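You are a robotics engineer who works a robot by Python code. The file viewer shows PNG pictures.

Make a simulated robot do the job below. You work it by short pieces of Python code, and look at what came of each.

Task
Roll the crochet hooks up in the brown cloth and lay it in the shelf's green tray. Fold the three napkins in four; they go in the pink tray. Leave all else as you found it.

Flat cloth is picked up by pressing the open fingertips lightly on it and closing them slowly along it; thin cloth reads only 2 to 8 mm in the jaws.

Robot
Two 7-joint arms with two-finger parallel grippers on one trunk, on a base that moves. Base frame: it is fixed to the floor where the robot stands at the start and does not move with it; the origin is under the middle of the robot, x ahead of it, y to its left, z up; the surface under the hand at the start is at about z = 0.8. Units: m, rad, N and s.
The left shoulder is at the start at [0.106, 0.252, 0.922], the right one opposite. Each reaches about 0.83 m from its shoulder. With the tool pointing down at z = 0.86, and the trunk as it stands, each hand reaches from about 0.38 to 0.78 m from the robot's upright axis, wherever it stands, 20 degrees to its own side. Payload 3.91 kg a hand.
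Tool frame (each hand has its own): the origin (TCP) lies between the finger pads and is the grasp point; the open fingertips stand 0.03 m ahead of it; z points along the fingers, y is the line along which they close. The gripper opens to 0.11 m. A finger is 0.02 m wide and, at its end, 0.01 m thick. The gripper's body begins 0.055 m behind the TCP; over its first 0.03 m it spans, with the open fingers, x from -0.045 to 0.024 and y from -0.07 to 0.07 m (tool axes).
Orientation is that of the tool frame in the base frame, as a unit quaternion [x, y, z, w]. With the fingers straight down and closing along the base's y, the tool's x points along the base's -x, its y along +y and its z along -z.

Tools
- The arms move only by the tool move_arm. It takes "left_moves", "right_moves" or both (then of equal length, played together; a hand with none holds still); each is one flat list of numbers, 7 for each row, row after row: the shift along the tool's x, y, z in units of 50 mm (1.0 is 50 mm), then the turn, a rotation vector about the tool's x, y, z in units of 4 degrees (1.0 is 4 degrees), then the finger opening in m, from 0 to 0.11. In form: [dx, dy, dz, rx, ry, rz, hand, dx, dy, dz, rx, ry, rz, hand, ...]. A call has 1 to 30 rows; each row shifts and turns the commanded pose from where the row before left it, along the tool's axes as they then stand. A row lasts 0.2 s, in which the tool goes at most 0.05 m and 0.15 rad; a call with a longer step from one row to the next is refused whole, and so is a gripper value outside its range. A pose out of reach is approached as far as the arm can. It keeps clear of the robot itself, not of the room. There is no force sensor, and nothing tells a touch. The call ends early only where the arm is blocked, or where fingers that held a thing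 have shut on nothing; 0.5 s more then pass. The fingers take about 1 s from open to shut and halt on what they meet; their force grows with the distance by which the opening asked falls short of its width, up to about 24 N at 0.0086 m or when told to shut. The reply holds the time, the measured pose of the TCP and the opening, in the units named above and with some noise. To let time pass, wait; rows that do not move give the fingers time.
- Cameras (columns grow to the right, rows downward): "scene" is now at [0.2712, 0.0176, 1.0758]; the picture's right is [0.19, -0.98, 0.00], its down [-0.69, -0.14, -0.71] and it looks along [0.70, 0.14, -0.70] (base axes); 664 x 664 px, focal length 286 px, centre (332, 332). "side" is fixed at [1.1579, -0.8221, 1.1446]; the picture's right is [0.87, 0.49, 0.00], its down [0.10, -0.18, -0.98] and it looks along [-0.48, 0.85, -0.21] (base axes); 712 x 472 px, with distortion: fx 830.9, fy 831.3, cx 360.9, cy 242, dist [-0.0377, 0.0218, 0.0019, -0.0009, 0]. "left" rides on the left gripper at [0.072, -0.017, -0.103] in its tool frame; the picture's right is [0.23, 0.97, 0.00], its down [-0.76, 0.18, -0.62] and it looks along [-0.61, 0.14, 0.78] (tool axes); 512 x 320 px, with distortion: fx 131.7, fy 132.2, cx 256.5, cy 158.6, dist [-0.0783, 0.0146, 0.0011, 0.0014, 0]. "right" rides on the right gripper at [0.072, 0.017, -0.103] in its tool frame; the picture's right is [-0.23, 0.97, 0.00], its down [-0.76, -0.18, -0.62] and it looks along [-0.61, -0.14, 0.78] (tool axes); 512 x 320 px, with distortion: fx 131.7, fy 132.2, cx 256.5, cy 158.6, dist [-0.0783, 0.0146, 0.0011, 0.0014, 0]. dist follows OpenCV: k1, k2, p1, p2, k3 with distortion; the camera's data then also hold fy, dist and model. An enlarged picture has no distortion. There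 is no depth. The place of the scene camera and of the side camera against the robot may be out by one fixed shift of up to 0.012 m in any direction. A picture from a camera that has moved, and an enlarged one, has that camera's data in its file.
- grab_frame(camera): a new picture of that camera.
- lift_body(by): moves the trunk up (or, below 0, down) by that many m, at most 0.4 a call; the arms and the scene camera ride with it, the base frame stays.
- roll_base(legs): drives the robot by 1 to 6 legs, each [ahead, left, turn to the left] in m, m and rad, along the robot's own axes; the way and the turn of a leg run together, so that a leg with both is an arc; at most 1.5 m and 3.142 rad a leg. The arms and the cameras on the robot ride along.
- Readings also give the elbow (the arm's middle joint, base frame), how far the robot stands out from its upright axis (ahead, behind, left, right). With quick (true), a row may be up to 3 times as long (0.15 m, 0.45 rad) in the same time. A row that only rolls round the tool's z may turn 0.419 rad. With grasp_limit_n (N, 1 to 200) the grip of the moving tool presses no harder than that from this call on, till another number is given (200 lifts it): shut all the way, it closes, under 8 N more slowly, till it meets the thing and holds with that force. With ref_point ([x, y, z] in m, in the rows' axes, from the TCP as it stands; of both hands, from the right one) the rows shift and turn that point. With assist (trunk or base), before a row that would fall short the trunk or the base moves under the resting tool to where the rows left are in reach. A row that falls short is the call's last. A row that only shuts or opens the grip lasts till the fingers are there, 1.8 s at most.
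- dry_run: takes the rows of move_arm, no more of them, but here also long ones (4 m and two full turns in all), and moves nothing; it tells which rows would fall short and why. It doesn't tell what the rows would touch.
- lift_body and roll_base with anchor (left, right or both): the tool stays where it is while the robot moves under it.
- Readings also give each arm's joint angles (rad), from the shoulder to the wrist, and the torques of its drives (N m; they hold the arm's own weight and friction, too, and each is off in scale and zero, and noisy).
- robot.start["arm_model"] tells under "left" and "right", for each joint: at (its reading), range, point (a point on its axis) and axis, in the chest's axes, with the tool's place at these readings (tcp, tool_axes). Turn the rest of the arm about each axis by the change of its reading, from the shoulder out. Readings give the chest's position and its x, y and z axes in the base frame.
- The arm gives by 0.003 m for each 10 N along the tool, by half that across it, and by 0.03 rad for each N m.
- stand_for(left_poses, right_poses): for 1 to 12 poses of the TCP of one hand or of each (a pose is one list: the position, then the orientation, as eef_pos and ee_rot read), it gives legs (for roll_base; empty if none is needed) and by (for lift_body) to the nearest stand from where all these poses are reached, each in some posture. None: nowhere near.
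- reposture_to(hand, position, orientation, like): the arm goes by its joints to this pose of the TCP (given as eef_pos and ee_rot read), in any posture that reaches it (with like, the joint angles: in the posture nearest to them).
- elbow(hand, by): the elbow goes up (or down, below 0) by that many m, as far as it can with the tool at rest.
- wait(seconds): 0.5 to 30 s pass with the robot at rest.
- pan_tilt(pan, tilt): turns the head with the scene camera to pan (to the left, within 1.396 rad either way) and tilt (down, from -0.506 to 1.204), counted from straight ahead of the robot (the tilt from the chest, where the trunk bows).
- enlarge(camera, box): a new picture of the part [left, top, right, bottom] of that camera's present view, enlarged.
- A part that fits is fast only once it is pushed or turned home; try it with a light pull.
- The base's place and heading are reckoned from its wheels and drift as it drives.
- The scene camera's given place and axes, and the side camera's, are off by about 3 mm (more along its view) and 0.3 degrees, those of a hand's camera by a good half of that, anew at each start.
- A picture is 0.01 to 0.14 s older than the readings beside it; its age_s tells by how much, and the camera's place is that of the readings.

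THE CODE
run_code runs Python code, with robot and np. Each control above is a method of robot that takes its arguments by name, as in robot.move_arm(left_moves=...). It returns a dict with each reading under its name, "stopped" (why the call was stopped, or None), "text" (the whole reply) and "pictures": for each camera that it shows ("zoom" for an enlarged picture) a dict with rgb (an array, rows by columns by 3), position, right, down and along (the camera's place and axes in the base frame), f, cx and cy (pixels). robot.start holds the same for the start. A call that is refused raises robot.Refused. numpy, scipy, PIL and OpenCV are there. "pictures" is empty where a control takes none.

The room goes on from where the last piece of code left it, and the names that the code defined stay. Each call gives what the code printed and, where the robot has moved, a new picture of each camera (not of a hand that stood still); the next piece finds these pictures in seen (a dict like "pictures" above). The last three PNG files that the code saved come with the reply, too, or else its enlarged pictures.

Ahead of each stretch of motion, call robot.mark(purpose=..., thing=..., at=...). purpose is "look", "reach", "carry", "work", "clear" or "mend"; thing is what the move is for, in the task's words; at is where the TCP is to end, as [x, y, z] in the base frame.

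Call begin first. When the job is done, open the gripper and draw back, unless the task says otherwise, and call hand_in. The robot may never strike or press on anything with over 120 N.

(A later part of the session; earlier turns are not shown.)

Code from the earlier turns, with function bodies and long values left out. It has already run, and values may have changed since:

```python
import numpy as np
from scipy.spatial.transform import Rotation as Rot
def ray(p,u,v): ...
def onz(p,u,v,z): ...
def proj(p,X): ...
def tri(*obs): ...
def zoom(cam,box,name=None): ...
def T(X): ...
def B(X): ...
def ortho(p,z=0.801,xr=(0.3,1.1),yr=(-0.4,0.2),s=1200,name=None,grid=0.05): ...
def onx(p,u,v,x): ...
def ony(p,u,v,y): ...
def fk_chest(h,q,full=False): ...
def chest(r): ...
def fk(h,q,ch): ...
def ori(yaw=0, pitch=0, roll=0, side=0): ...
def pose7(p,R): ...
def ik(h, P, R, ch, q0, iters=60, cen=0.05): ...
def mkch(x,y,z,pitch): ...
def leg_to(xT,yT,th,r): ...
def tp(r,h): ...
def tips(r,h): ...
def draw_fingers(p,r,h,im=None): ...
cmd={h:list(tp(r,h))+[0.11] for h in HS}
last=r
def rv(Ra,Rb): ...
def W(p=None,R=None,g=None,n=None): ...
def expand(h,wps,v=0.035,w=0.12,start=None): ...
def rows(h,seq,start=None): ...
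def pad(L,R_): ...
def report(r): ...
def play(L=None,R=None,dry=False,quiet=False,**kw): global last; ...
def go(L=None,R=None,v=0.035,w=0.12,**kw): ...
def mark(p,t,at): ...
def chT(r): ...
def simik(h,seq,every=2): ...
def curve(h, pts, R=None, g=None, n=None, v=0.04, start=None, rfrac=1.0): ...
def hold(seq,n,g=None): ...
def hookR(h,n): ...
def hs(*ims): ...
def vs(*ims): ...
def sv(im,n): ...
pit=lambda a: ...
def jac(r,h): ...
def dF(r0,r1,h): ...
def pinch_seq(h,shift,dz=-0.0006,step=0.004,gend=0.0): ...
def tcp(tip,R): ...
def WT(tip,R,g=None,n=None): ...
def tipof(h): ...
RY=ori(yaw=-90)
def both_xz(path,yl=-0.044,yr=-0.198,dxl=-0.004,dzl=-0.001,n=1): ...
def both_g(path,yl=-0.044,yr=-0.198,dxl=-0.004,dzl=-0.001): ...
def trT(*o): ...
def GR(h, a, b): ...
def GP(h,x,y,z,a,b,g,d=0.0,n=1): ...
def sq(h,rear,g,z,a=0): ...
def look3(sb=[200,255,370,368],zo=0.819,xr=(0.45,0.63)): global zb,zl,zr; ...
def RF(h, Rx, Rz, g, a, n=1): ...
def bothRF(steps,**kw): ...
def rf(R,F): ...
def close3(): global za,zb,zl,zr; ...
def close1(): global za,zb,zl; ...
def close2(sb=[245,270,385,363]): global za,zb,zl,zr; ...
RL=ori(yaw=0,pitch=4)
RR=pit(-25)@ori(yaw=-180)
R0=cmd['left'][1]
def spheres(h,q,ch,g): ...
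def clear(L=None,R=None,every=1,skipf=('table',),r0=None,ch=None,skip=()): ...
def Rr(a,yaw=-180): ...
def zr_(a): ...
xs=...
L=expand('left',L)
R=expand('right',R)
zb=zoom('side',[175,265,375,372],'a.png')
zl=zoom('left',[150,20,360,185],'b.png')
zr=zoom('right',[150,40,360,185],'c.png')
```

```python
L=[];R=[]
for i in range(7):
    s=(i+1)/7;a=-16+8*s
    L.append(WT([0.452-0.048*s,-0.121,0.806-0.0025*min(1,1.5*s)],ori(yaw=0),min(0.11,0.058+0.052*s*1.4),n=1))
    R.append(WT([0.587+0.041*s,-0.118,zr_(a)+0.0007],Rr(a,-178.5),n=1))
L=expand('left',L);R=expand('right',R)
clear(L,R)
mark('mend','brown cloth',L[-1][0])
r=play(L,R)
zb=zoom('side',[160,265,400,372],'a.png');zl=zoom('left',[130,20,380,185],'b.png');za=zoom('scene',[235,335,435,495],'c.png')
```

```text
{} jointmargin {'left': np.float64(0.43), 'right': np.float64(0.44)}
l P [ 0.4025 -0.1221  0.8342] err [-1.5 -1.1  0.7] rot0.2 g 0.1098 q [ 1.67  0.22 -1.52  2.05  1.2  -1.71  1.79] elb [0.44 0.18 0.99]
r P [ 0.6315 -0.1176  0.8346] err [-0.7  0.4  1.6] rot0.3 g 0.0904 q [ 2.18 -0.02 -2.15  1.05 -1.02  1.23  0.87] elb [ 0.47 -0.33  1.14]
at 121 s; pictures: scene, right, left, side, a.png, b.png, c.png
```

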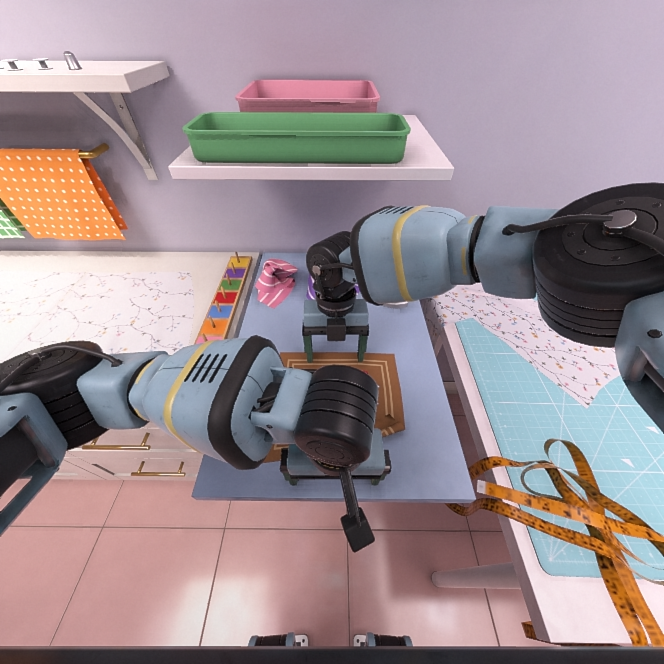

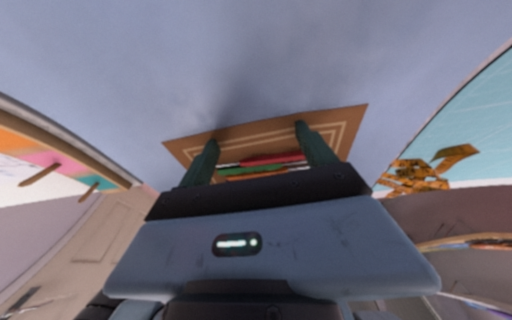

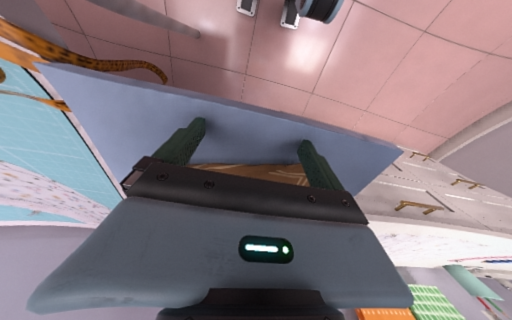

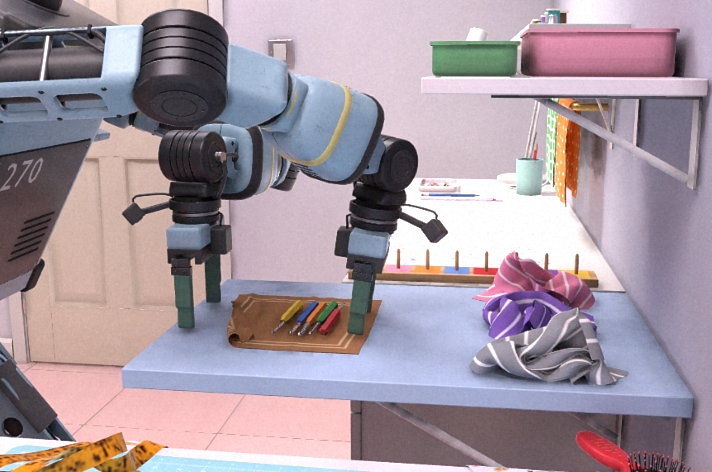

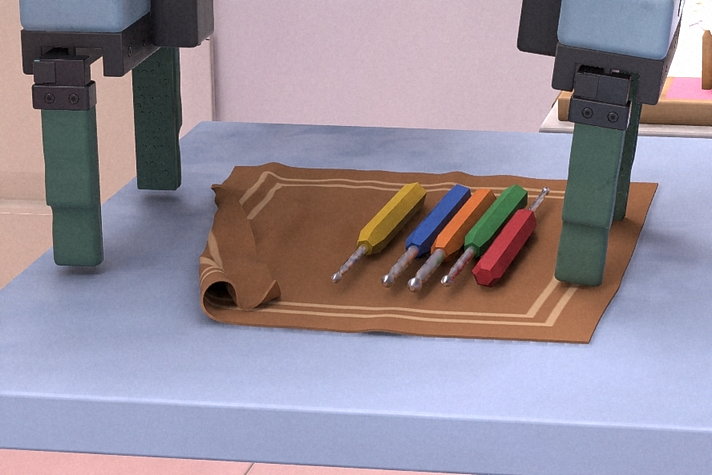

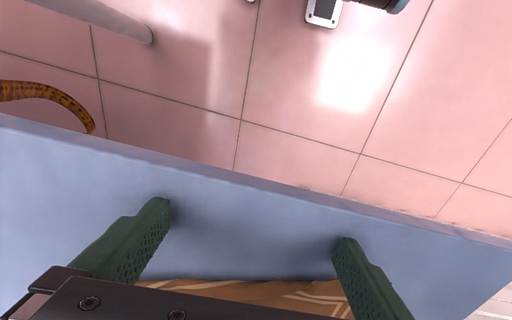

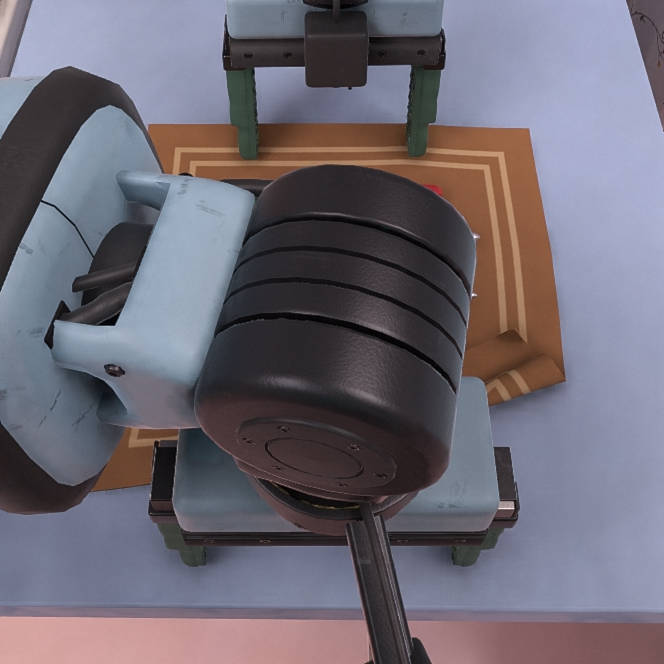

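```python
print('ear',trT((zb,277,282),(za,517,329)))
print('fold right',trT((zb,201,295),(za,565,378)))
print('far right',trT((zb,589,343),(za,529,128)),T(onz(za,529,128,.801)),T(onz(za,149,124,.801)))
print('near left',T(onz(zb,236,166,0.801)),T(onz(za,90,492,0.801)))
zb2=zoom('side',[215,285,345,360],'a.png')
sv(ortho(za,z=0.803,xr=(0.38,0.68),yr=(-0.28,0.04),s=2200,grid=0.02),'b.png')
```

```text
ear (array([ 0.4998, -0.2134,  0.812 ]), [0.0014, 0.0014])
fold right (array([ 0.473 , -0.2342,  0.8122]), [0.0008, 0.0008])
far right (array([ 0.639 , -0.2411,  0.8011]), [0.0009, 0.0009]) [ 0.638  -0.2413  0.801 ] [ 0.64   -0.0023  0.801 ]
near left [0.4209 0.0041 0.801 ] [ 0.4199 -0.0016  0.801 ]
at 121 s; pictures: a.png, b.png
```

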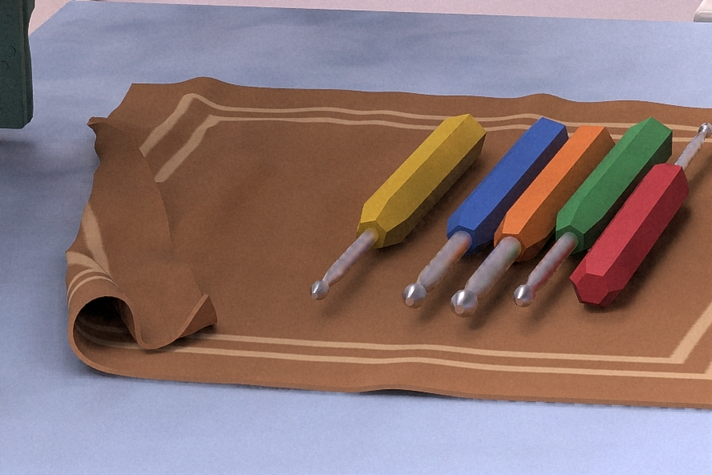

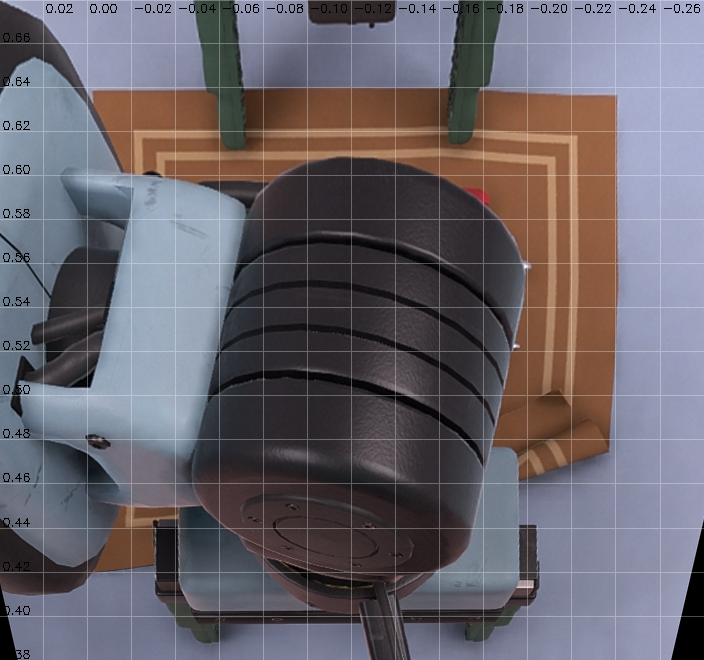

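```python
Rs=ori(yaw=0,side=-10,pitch=3)
L=curve('left',[tcp([0.40,-0.125,0.85],Rs),tcp([0.508,-0.19,0.865],Rs),tcp([0.507,-0.19,0.81],Rs)],R=ori(yaw=0,pitch=3),g=0.03,n=8)
Rs=ori(yaw=0,pitch=3)
L=curve('left',[tcp([0.40,-0.125,0.85],Rs),tcp([0.508,-0.19,0.865],Rs),tcp([0.507,-0.19,0.81],Rs)],R=Rs,g=0.03,n=8)
L+=expand('left',[WT([0.503,-0.19,0.806],Rs,n=1),WT([0.46,-0.196,0.805],ori(yaw=0),n=3),WT([0.435,-0.2,0.803],ori(yaw=0),0.034,n=2),WT([0.405,-0.203,0.8025],ori(yaw=0),0.04,n=3)],start=L[-1])
clear(L,None)
S=spheres('right',np.array(last['right_joint angles']),chT(last),0.09);print(np.round(S[0][-12:],3))
```

```text
{'arms': (np.float64(-0.03), 6, 'wrist', 'fore')} jointmargin {'left': np.float64(0.36)}
[[ 0.651 -0.118  0.973  0.042]
 [ 0.659 -0.118  1.023  0.055]
 [ 0.602 -0.182  1.058  0.065]
 [ 0.575 -0.212  1.074  0.065]
 [ 0.549 -0.242  1.091  0.065]
 [ 0.523 -0.272  1.107  0.065]
 [ 0.496 -0.302  1.123  0.065]
 [ 0.47  -0.332  1.14   0.065]
 [ 0.63  -0.15   1.04   0.05 ]
 [ 0.403 -0.339  1.135  0.06 ]
 [ 0.32  -0.347  1.13   0.06 ]
 [ 0.238 -0.356  1.124  0.06 ]]
at 121 s; pictures: none, as the robot has not moved
```

```python
Rs=ori(yaw=0,pitch=25)
L=curve('left',[tcp([0.41,-0.125,0.85],Rs),tcp([0.513,-0.188,0.865],Rs),tcp([0.512,-0.188,0.812],Rs)],R=Rs,g=0.03,n=8,rfrac=0.7)
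L+=expand('left',[WT([0.507,-0.188,0.808],Rs,n=1),WT([0.465,-0.194,0.8072],ori(yaw=0,pitch=18),n=3),WT([0.437,-0.199,0.804],ori(yaw=0,pitch=10),0.034,n=2),WT([0.405,-0.203,0.8025],ori(yaw=0,pitch=3),0.04,n=3)],start=L[-1])
clear(L,None)
```

```text
{'arms': (np.float64(0.038), 6, 'wrist', 'fore')} jointmargin {'left': np.float64(0.35)}
at 121 s; pictures: none, as the robot has not moved
```

```python
mark('mend','brown cloth',L[-1][0])
r=play(L,None)
zb=zoom('side',[170,270,400,372],'a.png');za=zoom('scene',[235,335,435,495],'c.png');zl=zoom('left',[130,20,380,185],'b.png')
```

```text
l P [ 0.4011 -0.2036  0.8333] err [-2.3 -0.6  0.8] rot0.3 g 0.0384 q [ 1.71 -0.03 -1.57  1.84  1.18 -1.68  1.84] elb [0.45 0.1  1.  ]
r P [ 0.6317 -0.1178  0.8345] err [-0.4  0.2  1.5] rot0.3 g 0.0904 q [ 2.18 -0.02 -2.15  1.05 -1.02  1.23  0.87] elb [ 0.47 -0.33  1.14]
at 125 s; pictures: scene, left, side, a.png, c.png, b.png
```

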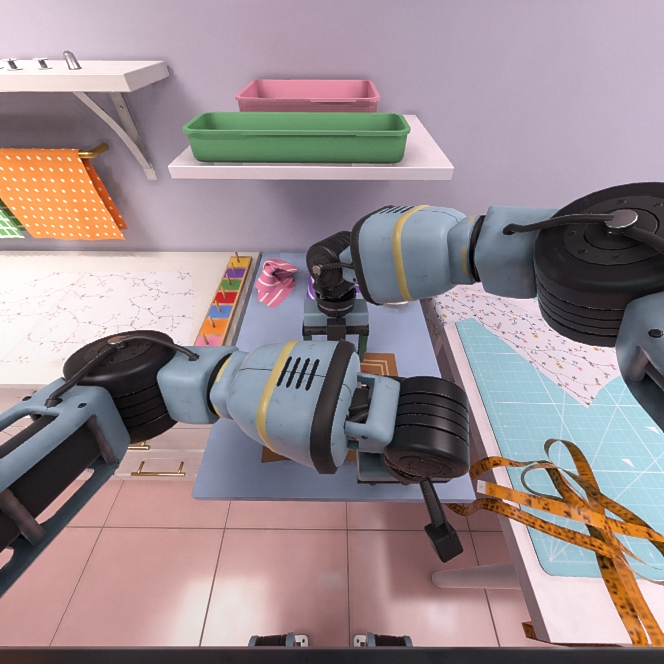

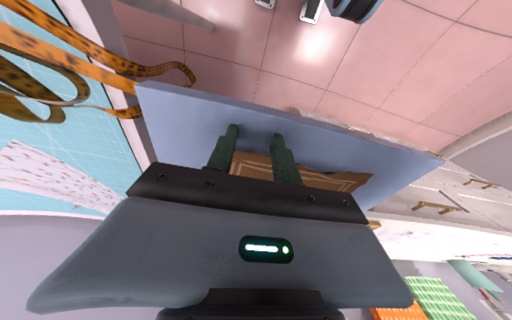

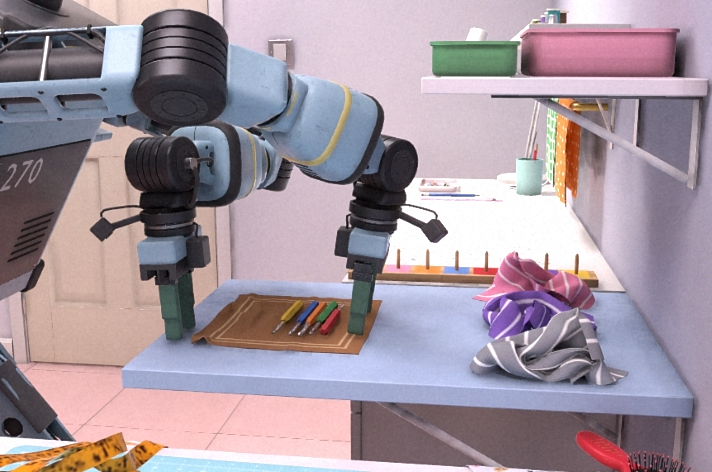

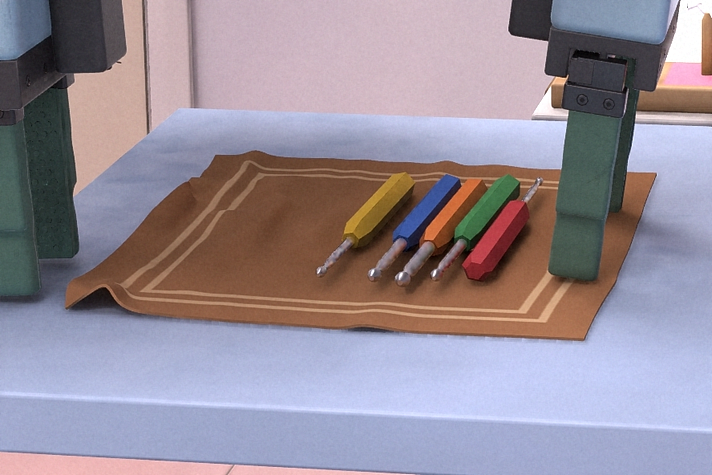

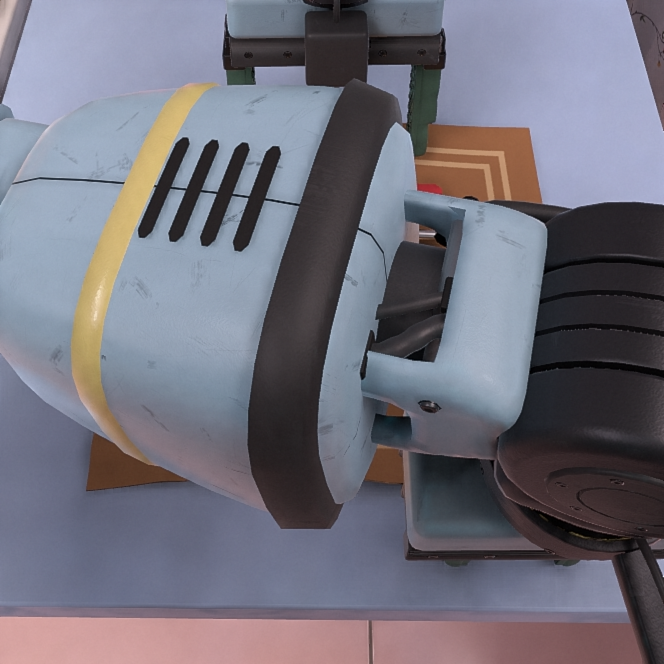

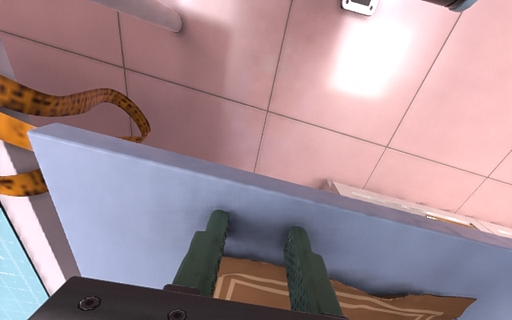

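```python
RLw=ori(side=-20)@ori().T@RY
L=curve('left',[tcp([0.40,-0.2,0.87],cmd['left'][1]),tcp([0.42,0.0,0.89],RLw),tcp([0.48,0.11,0.885],RLw)],R=RLw,g=0.028,n=15)
R=[tuple(cmd['right'])]*8
R+=curve('right',[tcp([0.628,-0.118,0.828],Rr(-8)),tcp([0.606,-0.116,0.826],Rr(0))],R=Rr(0),g=0.026,n=7)
clear(L,R)
mark('reach','crochet hooks',R[-1][0])
r=play(L,R)
zb=zoom('side',[250,285,370,355],'a.png');za=zoom('scene',[250,335,420,475],'c.png');zr=zoom('right',[170,60,340,185]);zl=zoom('left',[170,60,340,185]);sv(vs(zr['rgb'],zl['rgb']),'b.png')
```

```text
{} jointmargin {'left': np.float64(0.15), 'right': np.float64(0.42)}
l P [0.4789 0.1196 0.9137] err [-1.1 -0.7  0.5] rot0.4 g 0.0294 q [ 1.78  1.15 -1.33  2.19  1.66 -1.32 -0.56] elb [0.29 0.43 1.08]
r P [ 0.6052 -0.1165  0.8559] err [-0.8 -0.5 -0.1] rot0.1 g 0.0456 q [ 2.33  0.04 -2.2   1.37 -1.13  1.05  1.13] elb [ 0.46 -0.35  1.19]
at 129 s; pictures: scene, right, left, side, a.png, c.png, b.png
```

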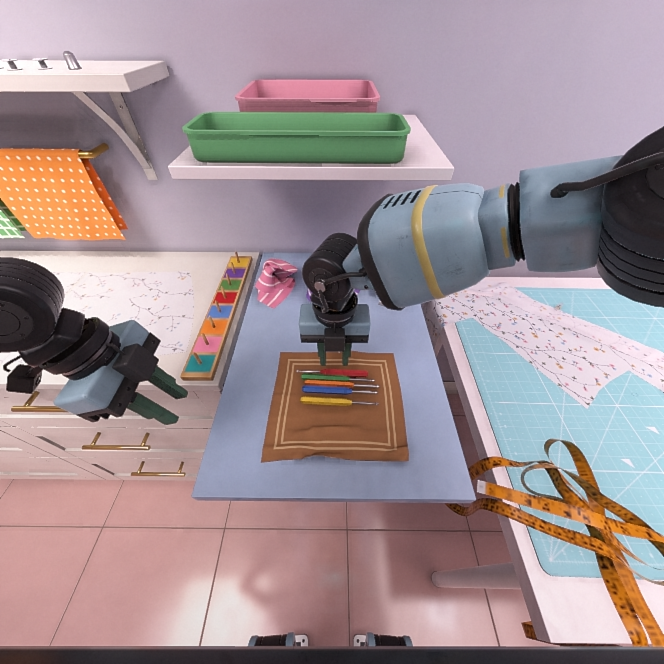

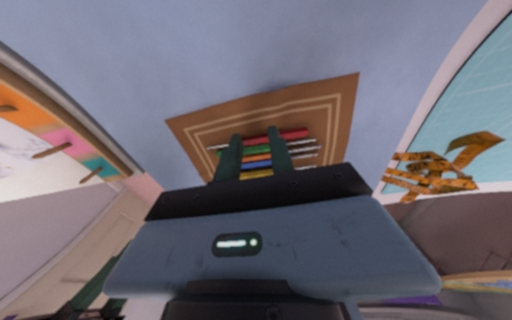

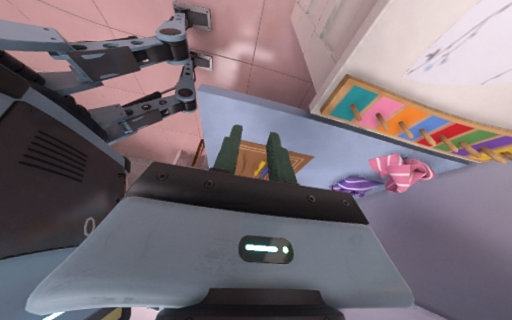

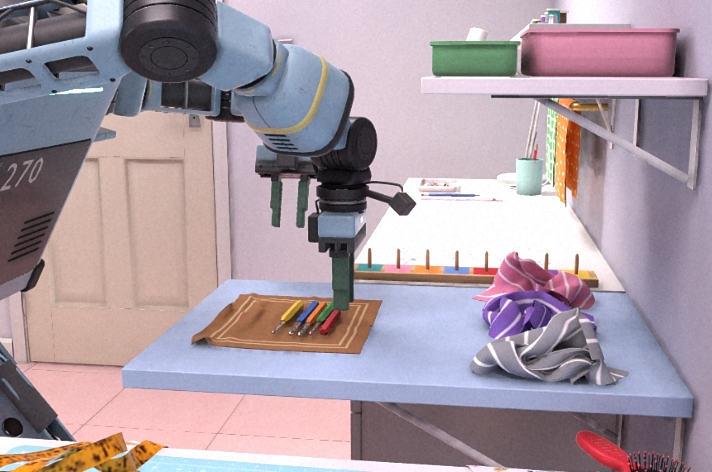

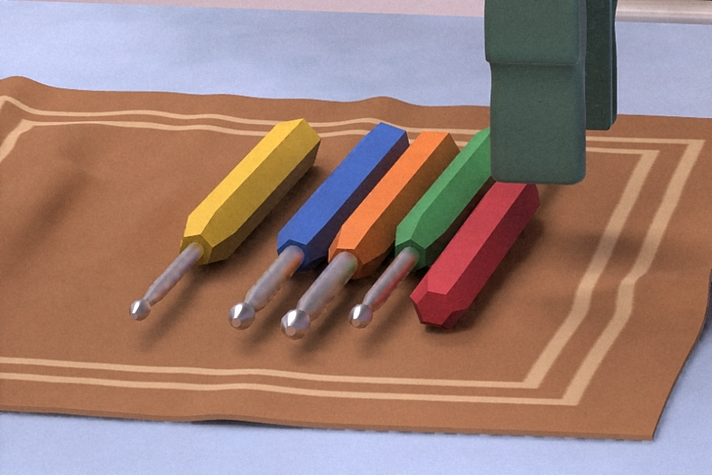

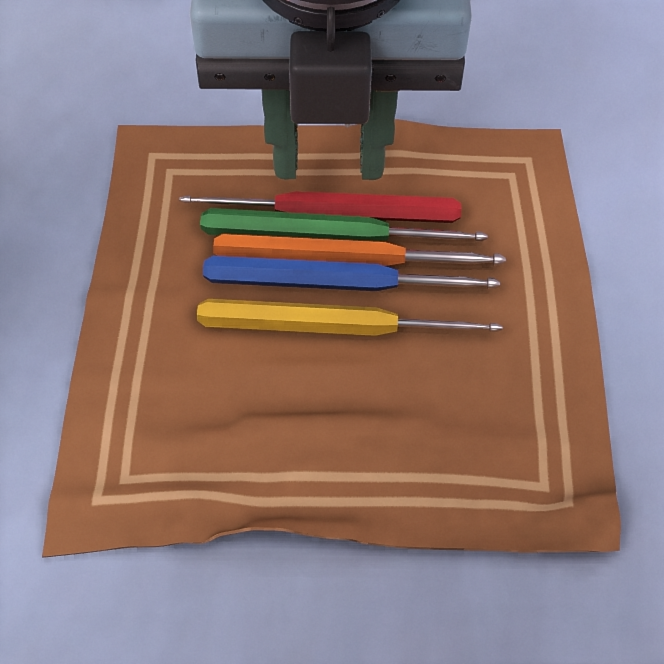

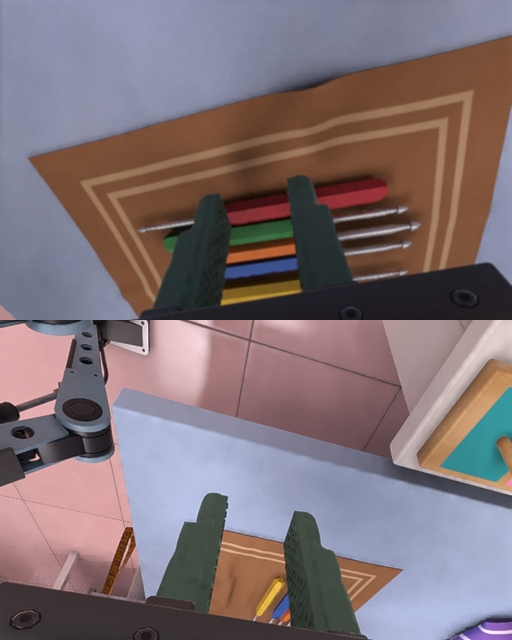

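```python
H={'red':((461,210),(180,200)),'green':((201,221),(488,237)),'orange':((214,247),(506,259)),'blue':((203,269),(501,283)),'yellow':((197,313),(503,328))}
for k,(b,t) in H.items():
    print(k,np.round(T(onz(za,*b,0.8085)),4),np.round(T(onz(za,*t,0.8085)),4))
print(trT((za,497,328),(zb,139,310)),trT((za,495,283),(zb,240,316)),trT((za,500,259),(zb,294,323)),trT((za,482,237),(zb,360,315)))
print('scene tips',[T(onz(za,u,v,0.826)) for u,v in[(286,179),(371,179)]])
print('right cam: blue tip',T(onz(zr,410,245,0.81)),'green tip',T(onz(zr,406,210,0.81)),'red tip',T(onz(zr,137,231,0.81)))
print('corners',[np.round(T(onz(za,u,v,0.801)),4) for u,v in[(118,125),(561,129),(620,550),(42,556)]])
print('hooks width px',T(onz(za,300,304,0.8085))-T(onz(za,300,334,0.8085)))
```

```text
red [ 0.5833 -0.1814  0.8085] [ 0.5885 -0.0415  0.8085]
green [ 0.5763 -0.0529  0.8085] [ 0.5678 -0.1934  0.8085]
orange [ 0.5616 -0.0603  0.8085] [ 0.5556 -0.2008  0.8085]
blue [ 0.5495 -0.0559  0.8085] [ 0.5427 -0.1971  0.8085]
yellow [ 0.5264 -0.0548  0.8085] [ 0.5195 -0.1957  0.8085]
(array([ 0.521 , -0.1926,  0.8081]), [0.0012, 0.0012]) (array([ 0.5439, -0.194 ,  0.8083]), [0.0011, 0.0011]) (array([ 0.5567, -0.1977,  0.8085]), [0.001, 0.001]) (array([ 0.5694, -0.1902,  0.8082]), [0.0013, 0.0013])
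scene tips [array([ 0.5894, -0.0948,  0.826 ]), array([ 0.5896, -0.1363,  0.826 ])]
right cam: blue tip [ 0.5492 -0.1933  0.81  ] green tip [ 0.5744 -0.1898  0.81  ] red tip [ 0.5955 -0.0408  0.81  ]
corners [array([ 0.6411, -0.0029,  0.801 ]), array([ 0.6395, -0.24  ,  0.801 ]), array([ 0.4249, -0.2345,  0.801 ]), array([0.4215, 0.0007, 0.801 ])]
hooks width px [0.0152 0.0003 0.    ]
at 129 s; pictures: none, as the robot has not moved
```

```python
RS=Rr(0)
R=expand('right',[WT([0.600,-0.117,0.818],RS,0.026,n=1),WT([0.598,-0.117,0.8142],RS,n=1),WT([0.594,-0.117,0.8137],RS,n=1),WT([0.55,-0.117,0.8137],RS,n=4)])
mark('work','crochet hooks',R[-1][0])
r=play(None,R)
zb=zoom('side',[230,285,370,360],'a.png');za=zoom('scene',[250,335,420,475],'c.png')
```

```text
l P [0.4783 0.119  0.9134] err [-1.7 -1.3  0.2] rot0.3 g 0.0294 q [ 1.78  1.15 -1.33  2.19  1.66 -1.32 -0.56] elb [0.29 0.43 1.08]
r P [ 0.5493 -0.1176  0.8442] err [-0.7 -0.6  0.5] rot0.3 g 0.0255 q [ 2.38  0.06 -2.23  1.61 -1.21  0.95  1.34] elb [ 0.46 -0.36  1.21]
at 131 s; pictures: scene, right, side, a.png, c.png
```

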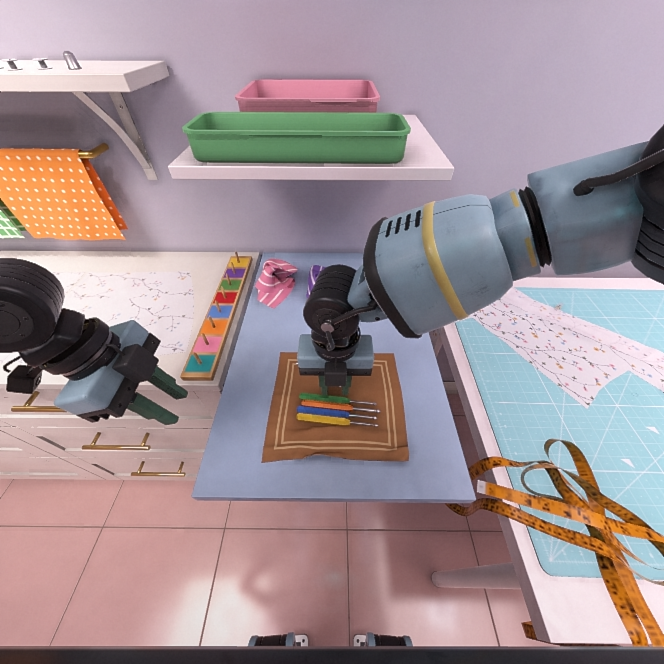

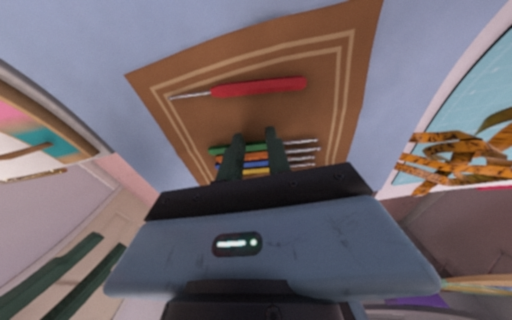

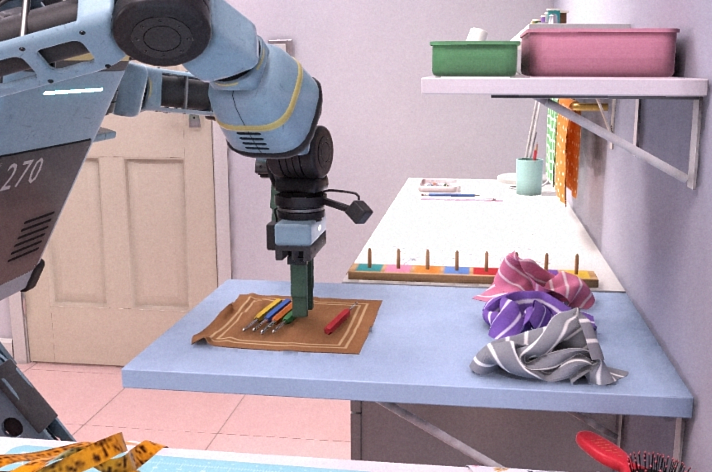

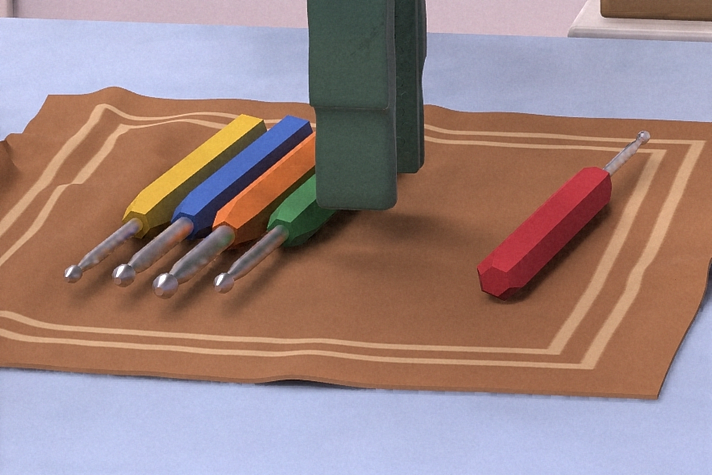

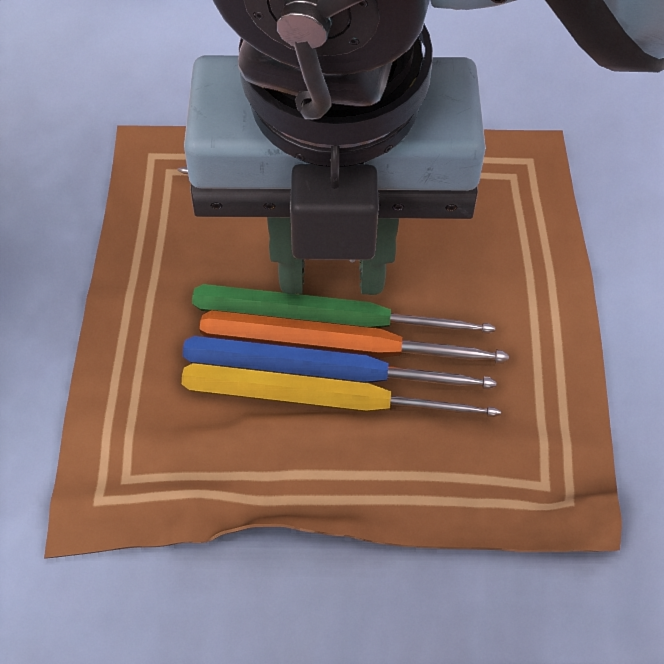

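```python
def hooks(za,H,z=0.8085):
    out={}
    for k,(b,t) in H.items():
        b=T(onz(za,*b,z));t=T(onz(za,*t,z));out[k]=(b,t)
        d=t-b;print(k,'butt',np.round(b[:2],4),'tip',np.round(t[:2],4),'len %.3f'%np.linalg.norm(d),'ang %.1f'%np.degrees(np.arctan(-d[0]/d[1])))
    return out
HK=hooks(za,{'green':((192,295),(496,328)),'orange':((200,321),(509,357)),'blue':((182,349),(497,383)),'yellow':((181,377),(502,412))})
print('scene tips',[T(onz(za,u,v,0.8142)) for u,v in[(290,294),(372,293)]])
zr=zoom('right',[150,50,340,185],'a.png')
sv(ortho(zr,z=0.8095,xr=(0.47,0.66),yr=(-0.24,0.0),s=2800,grid=0.01),'b.png')
```

```text
green butt [ 0.5358 -0.0518] tip [ 0.5196 -0.1925] len 0.142 ang -6.6
orange butt [ 0.5225 -0.0565] tip [ 0.5054 -0.1969] len 0.141 ang -6.9
blue butt [ 0.5086 -0.0494] tip [ 0.493  -0.1903] len 0.142 ang -6.3
yellow butt [ 0.4952 -0.0501] tip [ 0.4797 -0.1911] len 0.142 ang -6.3
scene tips [array([ 0.5334, -0.0978,  0.8142]), array([ 0.5341, -0.1358,  0.8142])]
at 131 s; pictures: a.png, b.png
```

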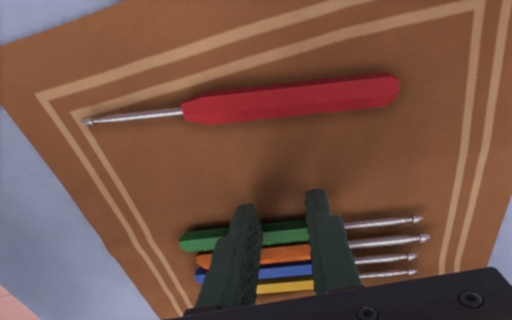

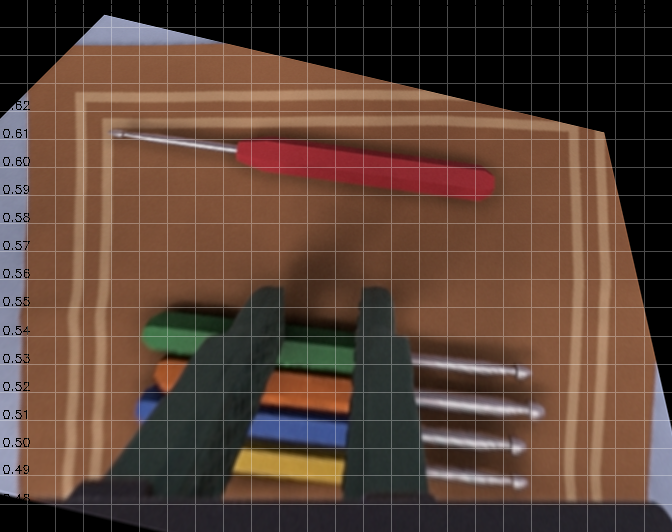

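```python
def Rh(ang,a,base=-270):
    # closing across hooks lying at yaw ang, pitched by a about the hooks' axis
    Z=Rot.from_euler('z',ang,degrees=True).as_matrix();return Z@pit(a)@ori(yaw=base)
def UP(u,y,z,ang,u0): return np.array([u0,y,z])+(u-u0)*np.array([np.cos(np.radians(ang)),np.sin(np.radians(ang)),0])
def cornerW(u,z,a,g,ang=-6.5,y=-0.098,u0=0.51,n=1,base=-270):
    ar=np.radians(a);d=np.array([np.sin(ar),-np.cos(ar)]);e=np.array([np.cos(ar),np.sin(ar)])
    t=np.array([u,z])-(g/2+0.008)*e+0.002*d
    return WT(UP(t[0],y,t[1],ang,u0),Rh(ang,a,base),g,n)
w0=cornerW(0.5295,0.826,-20,0.05)
R=curve('right',[tcp([0.552,-0.117,0.84],RS),w0['p']+[0.01,0,0.02],w0['p']],R=w0['R'],g=0.05,n=15,rfrac=0.95)
R+=expand('right',[cornerW(0.5295,0.8185,-20,0.05),cornerW(0.5295,0.8153,-20,0.05),cornerW(0.535,0.8148,-18,0.05),cornerW(0.540,0.8135,-12,0.05)],start=R[-1])
print(clear(None,R));play(None,R,dry=True)
```

```text
{} jointmargin {'right': np.float64(0.13)}
{'left': array([ 1.785,  1.15 , -1.333,  2.192,  1.655, -1.323, -0.562]), 'right': array([ 2.3637,  0.0217, -2.2151,  1.5577, -0.9524,  1.012 ,  2.8727])}
19 rows: every row is in reach
at 131 s; pictures: scene, side
```

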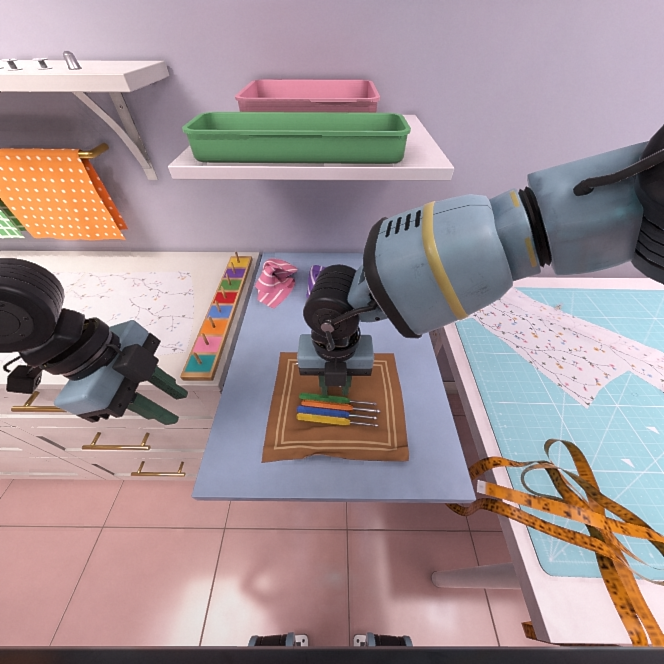

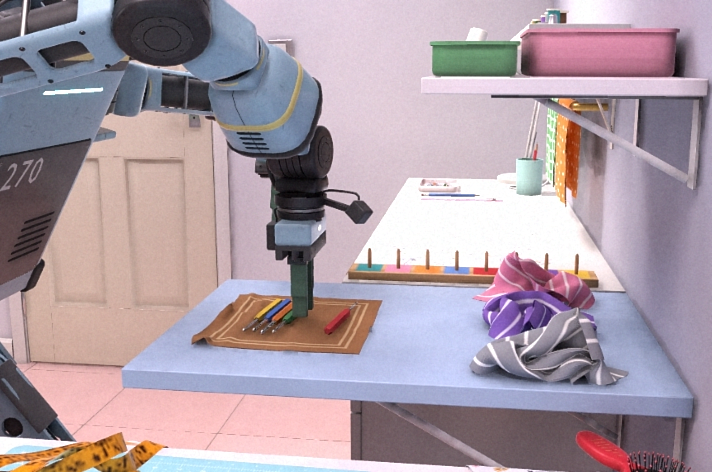

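```python
mark('reach','crochet hooks',tcp([0.51,-0.098,0.8055],Rh(-6.5,0)))
r=play(None,R[:16])
zb=zoom('side',[240,285,340,350],'a.png');za=zoom('scene',[285,365,385,445],'c.png');zr=zoom('right',[180,80,310,180],'b.png')
```

```text
l P [0.4786 0.119  0.9133] err [-1.4 -1.3  0.1] rot0.3 g 0.0294 q [ 1.78  1.15 -1.34  2.19  1.65 -1.32 -0.56] elb [0.29 0.43 1.08]
r P [ 0.5081 -0.098   0.8561] err [ 0.  -0.3  0. ] rot0.1 g 0.0496 q [ 2.4  -0.03 -2.31  1.48 -0.67  1.04  2.67] elb [ 0.46 -0.33  1.21]
at 135 s; pictures: scene, right, side, a.png, c.png, b.png
```

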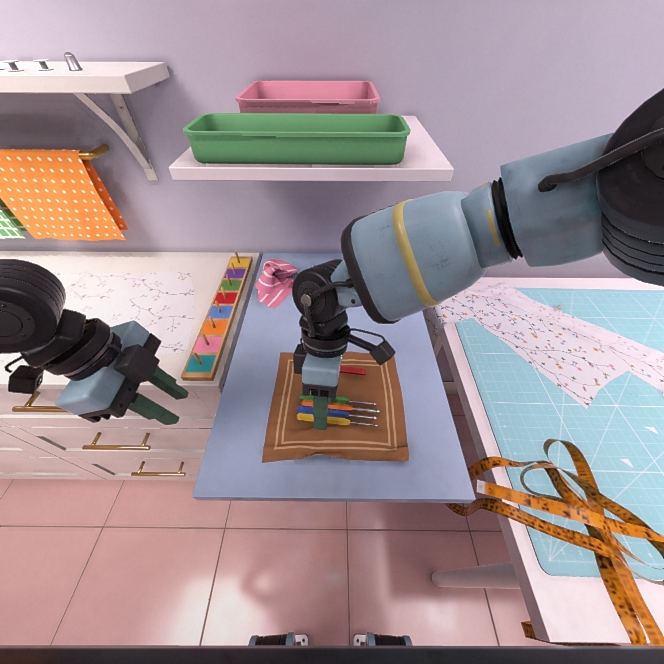

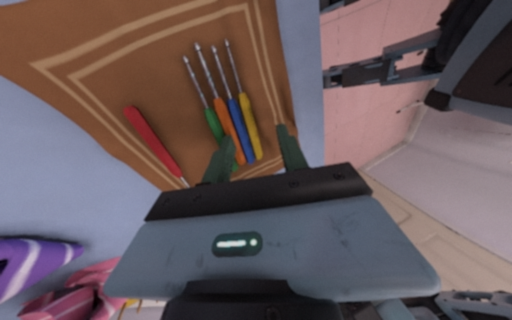

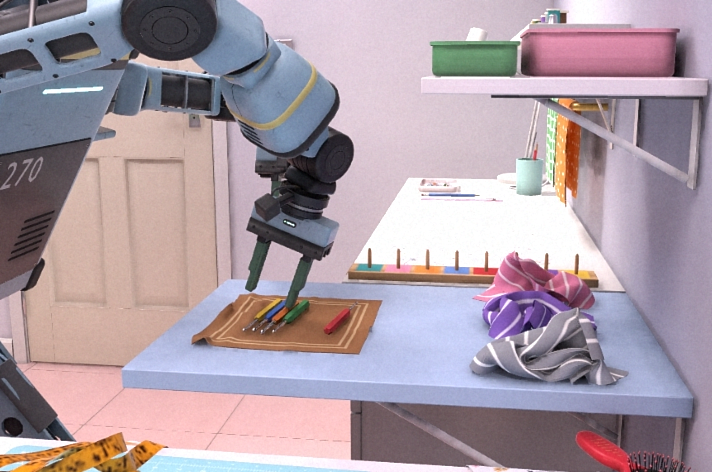

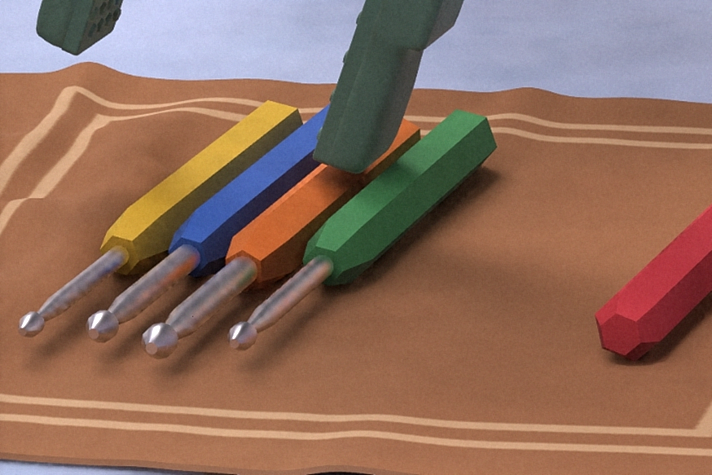

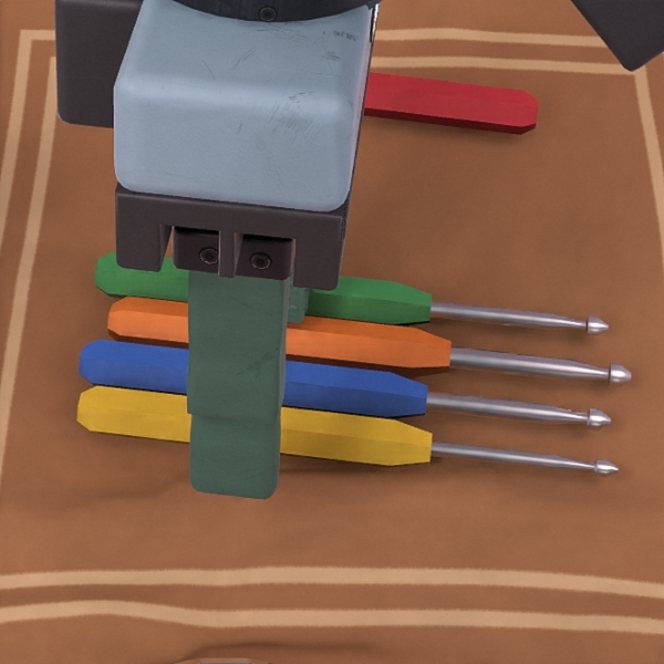

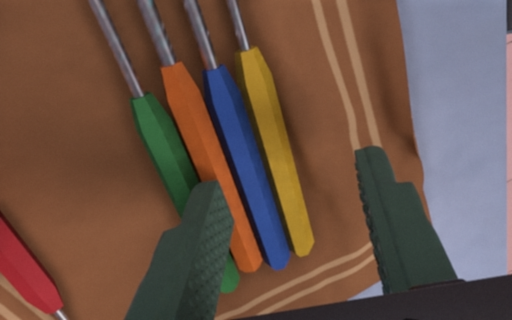

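```python
R2=R[16:]+expand('right',[cornerW(0.543,0.811,-5,0.05),cornerW(0.543,0.8078,0,0.05)],start=R[-1])
r=play(None,R2)
zb=zoom('side',[240,285,360,355],'a.png');zr=zoom('right',[150,40,330,180],'b.png');za=zoom('scene',[270,350,400,455],'c.png')
```

```text
l P [0.4784 0.119  0.9133] err [-1.6 -1.2  0.1] rot0.4 g 0.0294 q [ 1.78  1.15 -1.34  2.19  1.65 -1.32 -0.56] elb [0.29 0.43 1.08]
r P [ 0.5095 -0.0984  0.8363] err [-0.5 -0.4  0.5] rot0.2 g 0.0496 q [ 2.58 -0.18 -2.47  1.7  -0.89  0.66  2.97] elb [ 0.43 -0.28  1.26]
at 136 s; pictures: scene, right, side, a.png, b.png, c.png
```

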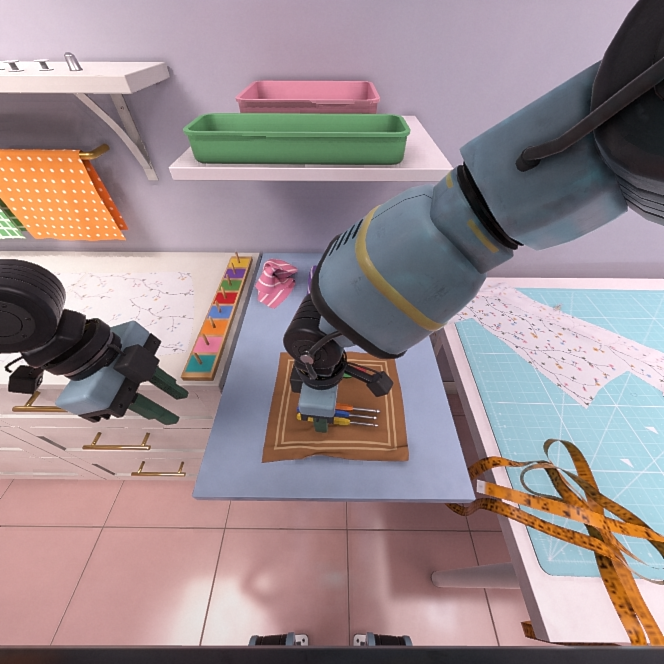

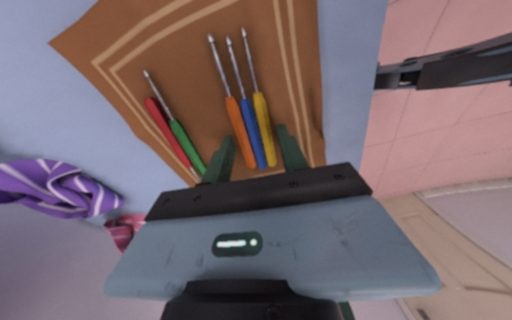

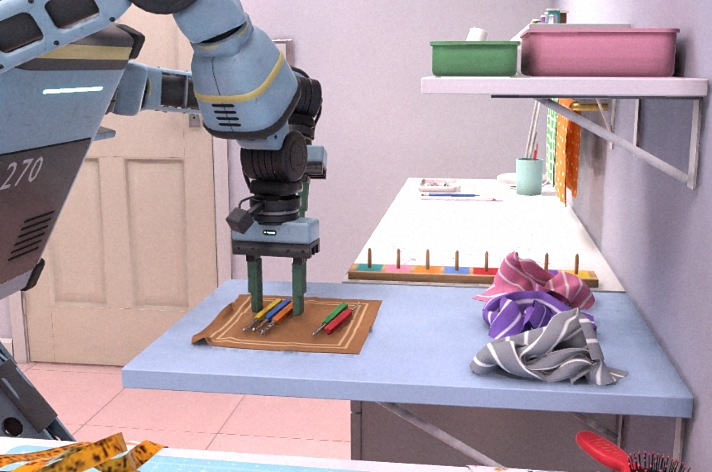

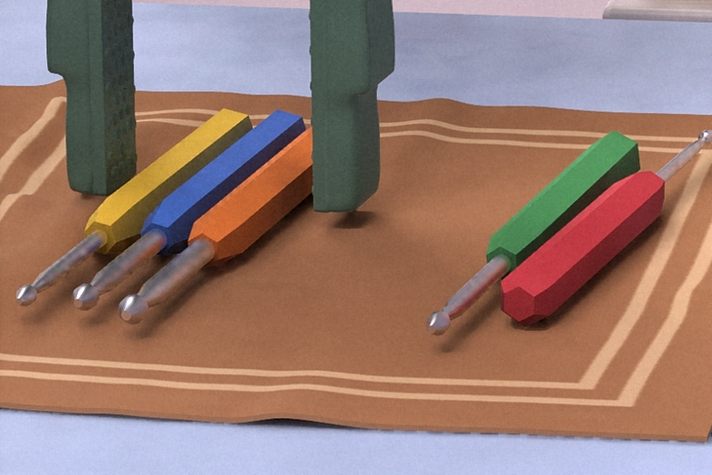

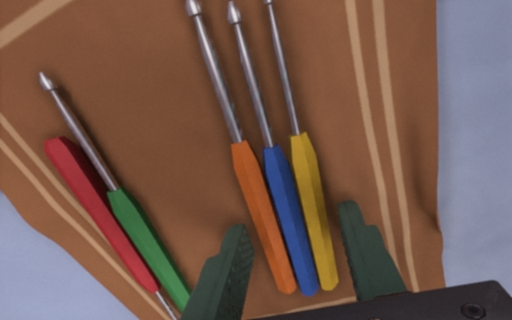

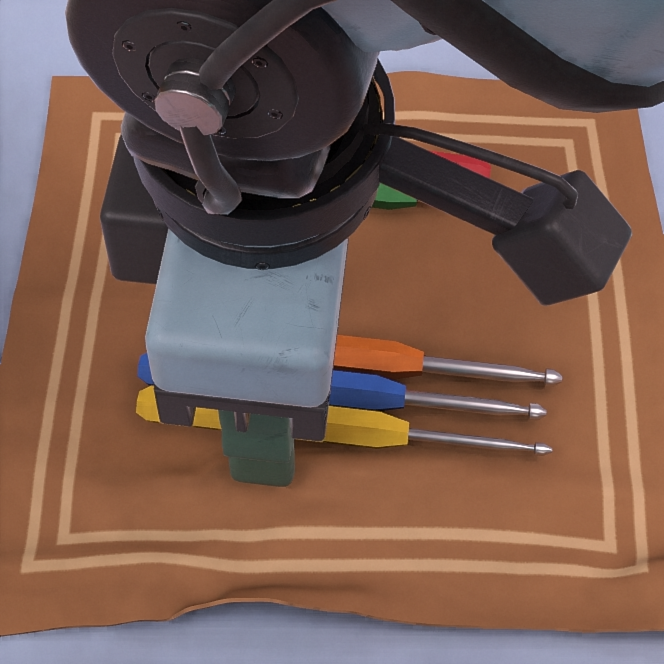

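```python
R=expand('right',[WT([0.51,-0.098,0.8048],Rh(-6.5,0),0.043,n=1),W(g=0.034,n=1),W(n=1)])
r=play(None,R,grasp_limit_n=6)
zb=zoom('side',[240,285,360,355],'a.png');zr=zoom('right',[150,40,330,180],'b.png')
```

```text
l P [0.4785 0.1189 0.9133] err [-1.5 -1.3  0.1] rot0.4 g 0.0294 q [ 1.78  1.15 -1.34  2.19  1.65 -1.32 -0.56] elb [0.29 0.43 1.08]
r P [ 0.5094 -0.0985  0.8349] err [-0.6 -0.5  0.1] rot0.3 g 0.0381 q [ 2.58 -0.18 -2.47  1.7  -0.89  0.66  2.97] elb [ 0.43 -0.28  1.26]
at 142 s; pictures: scene, right, side, a.png, b.png
```

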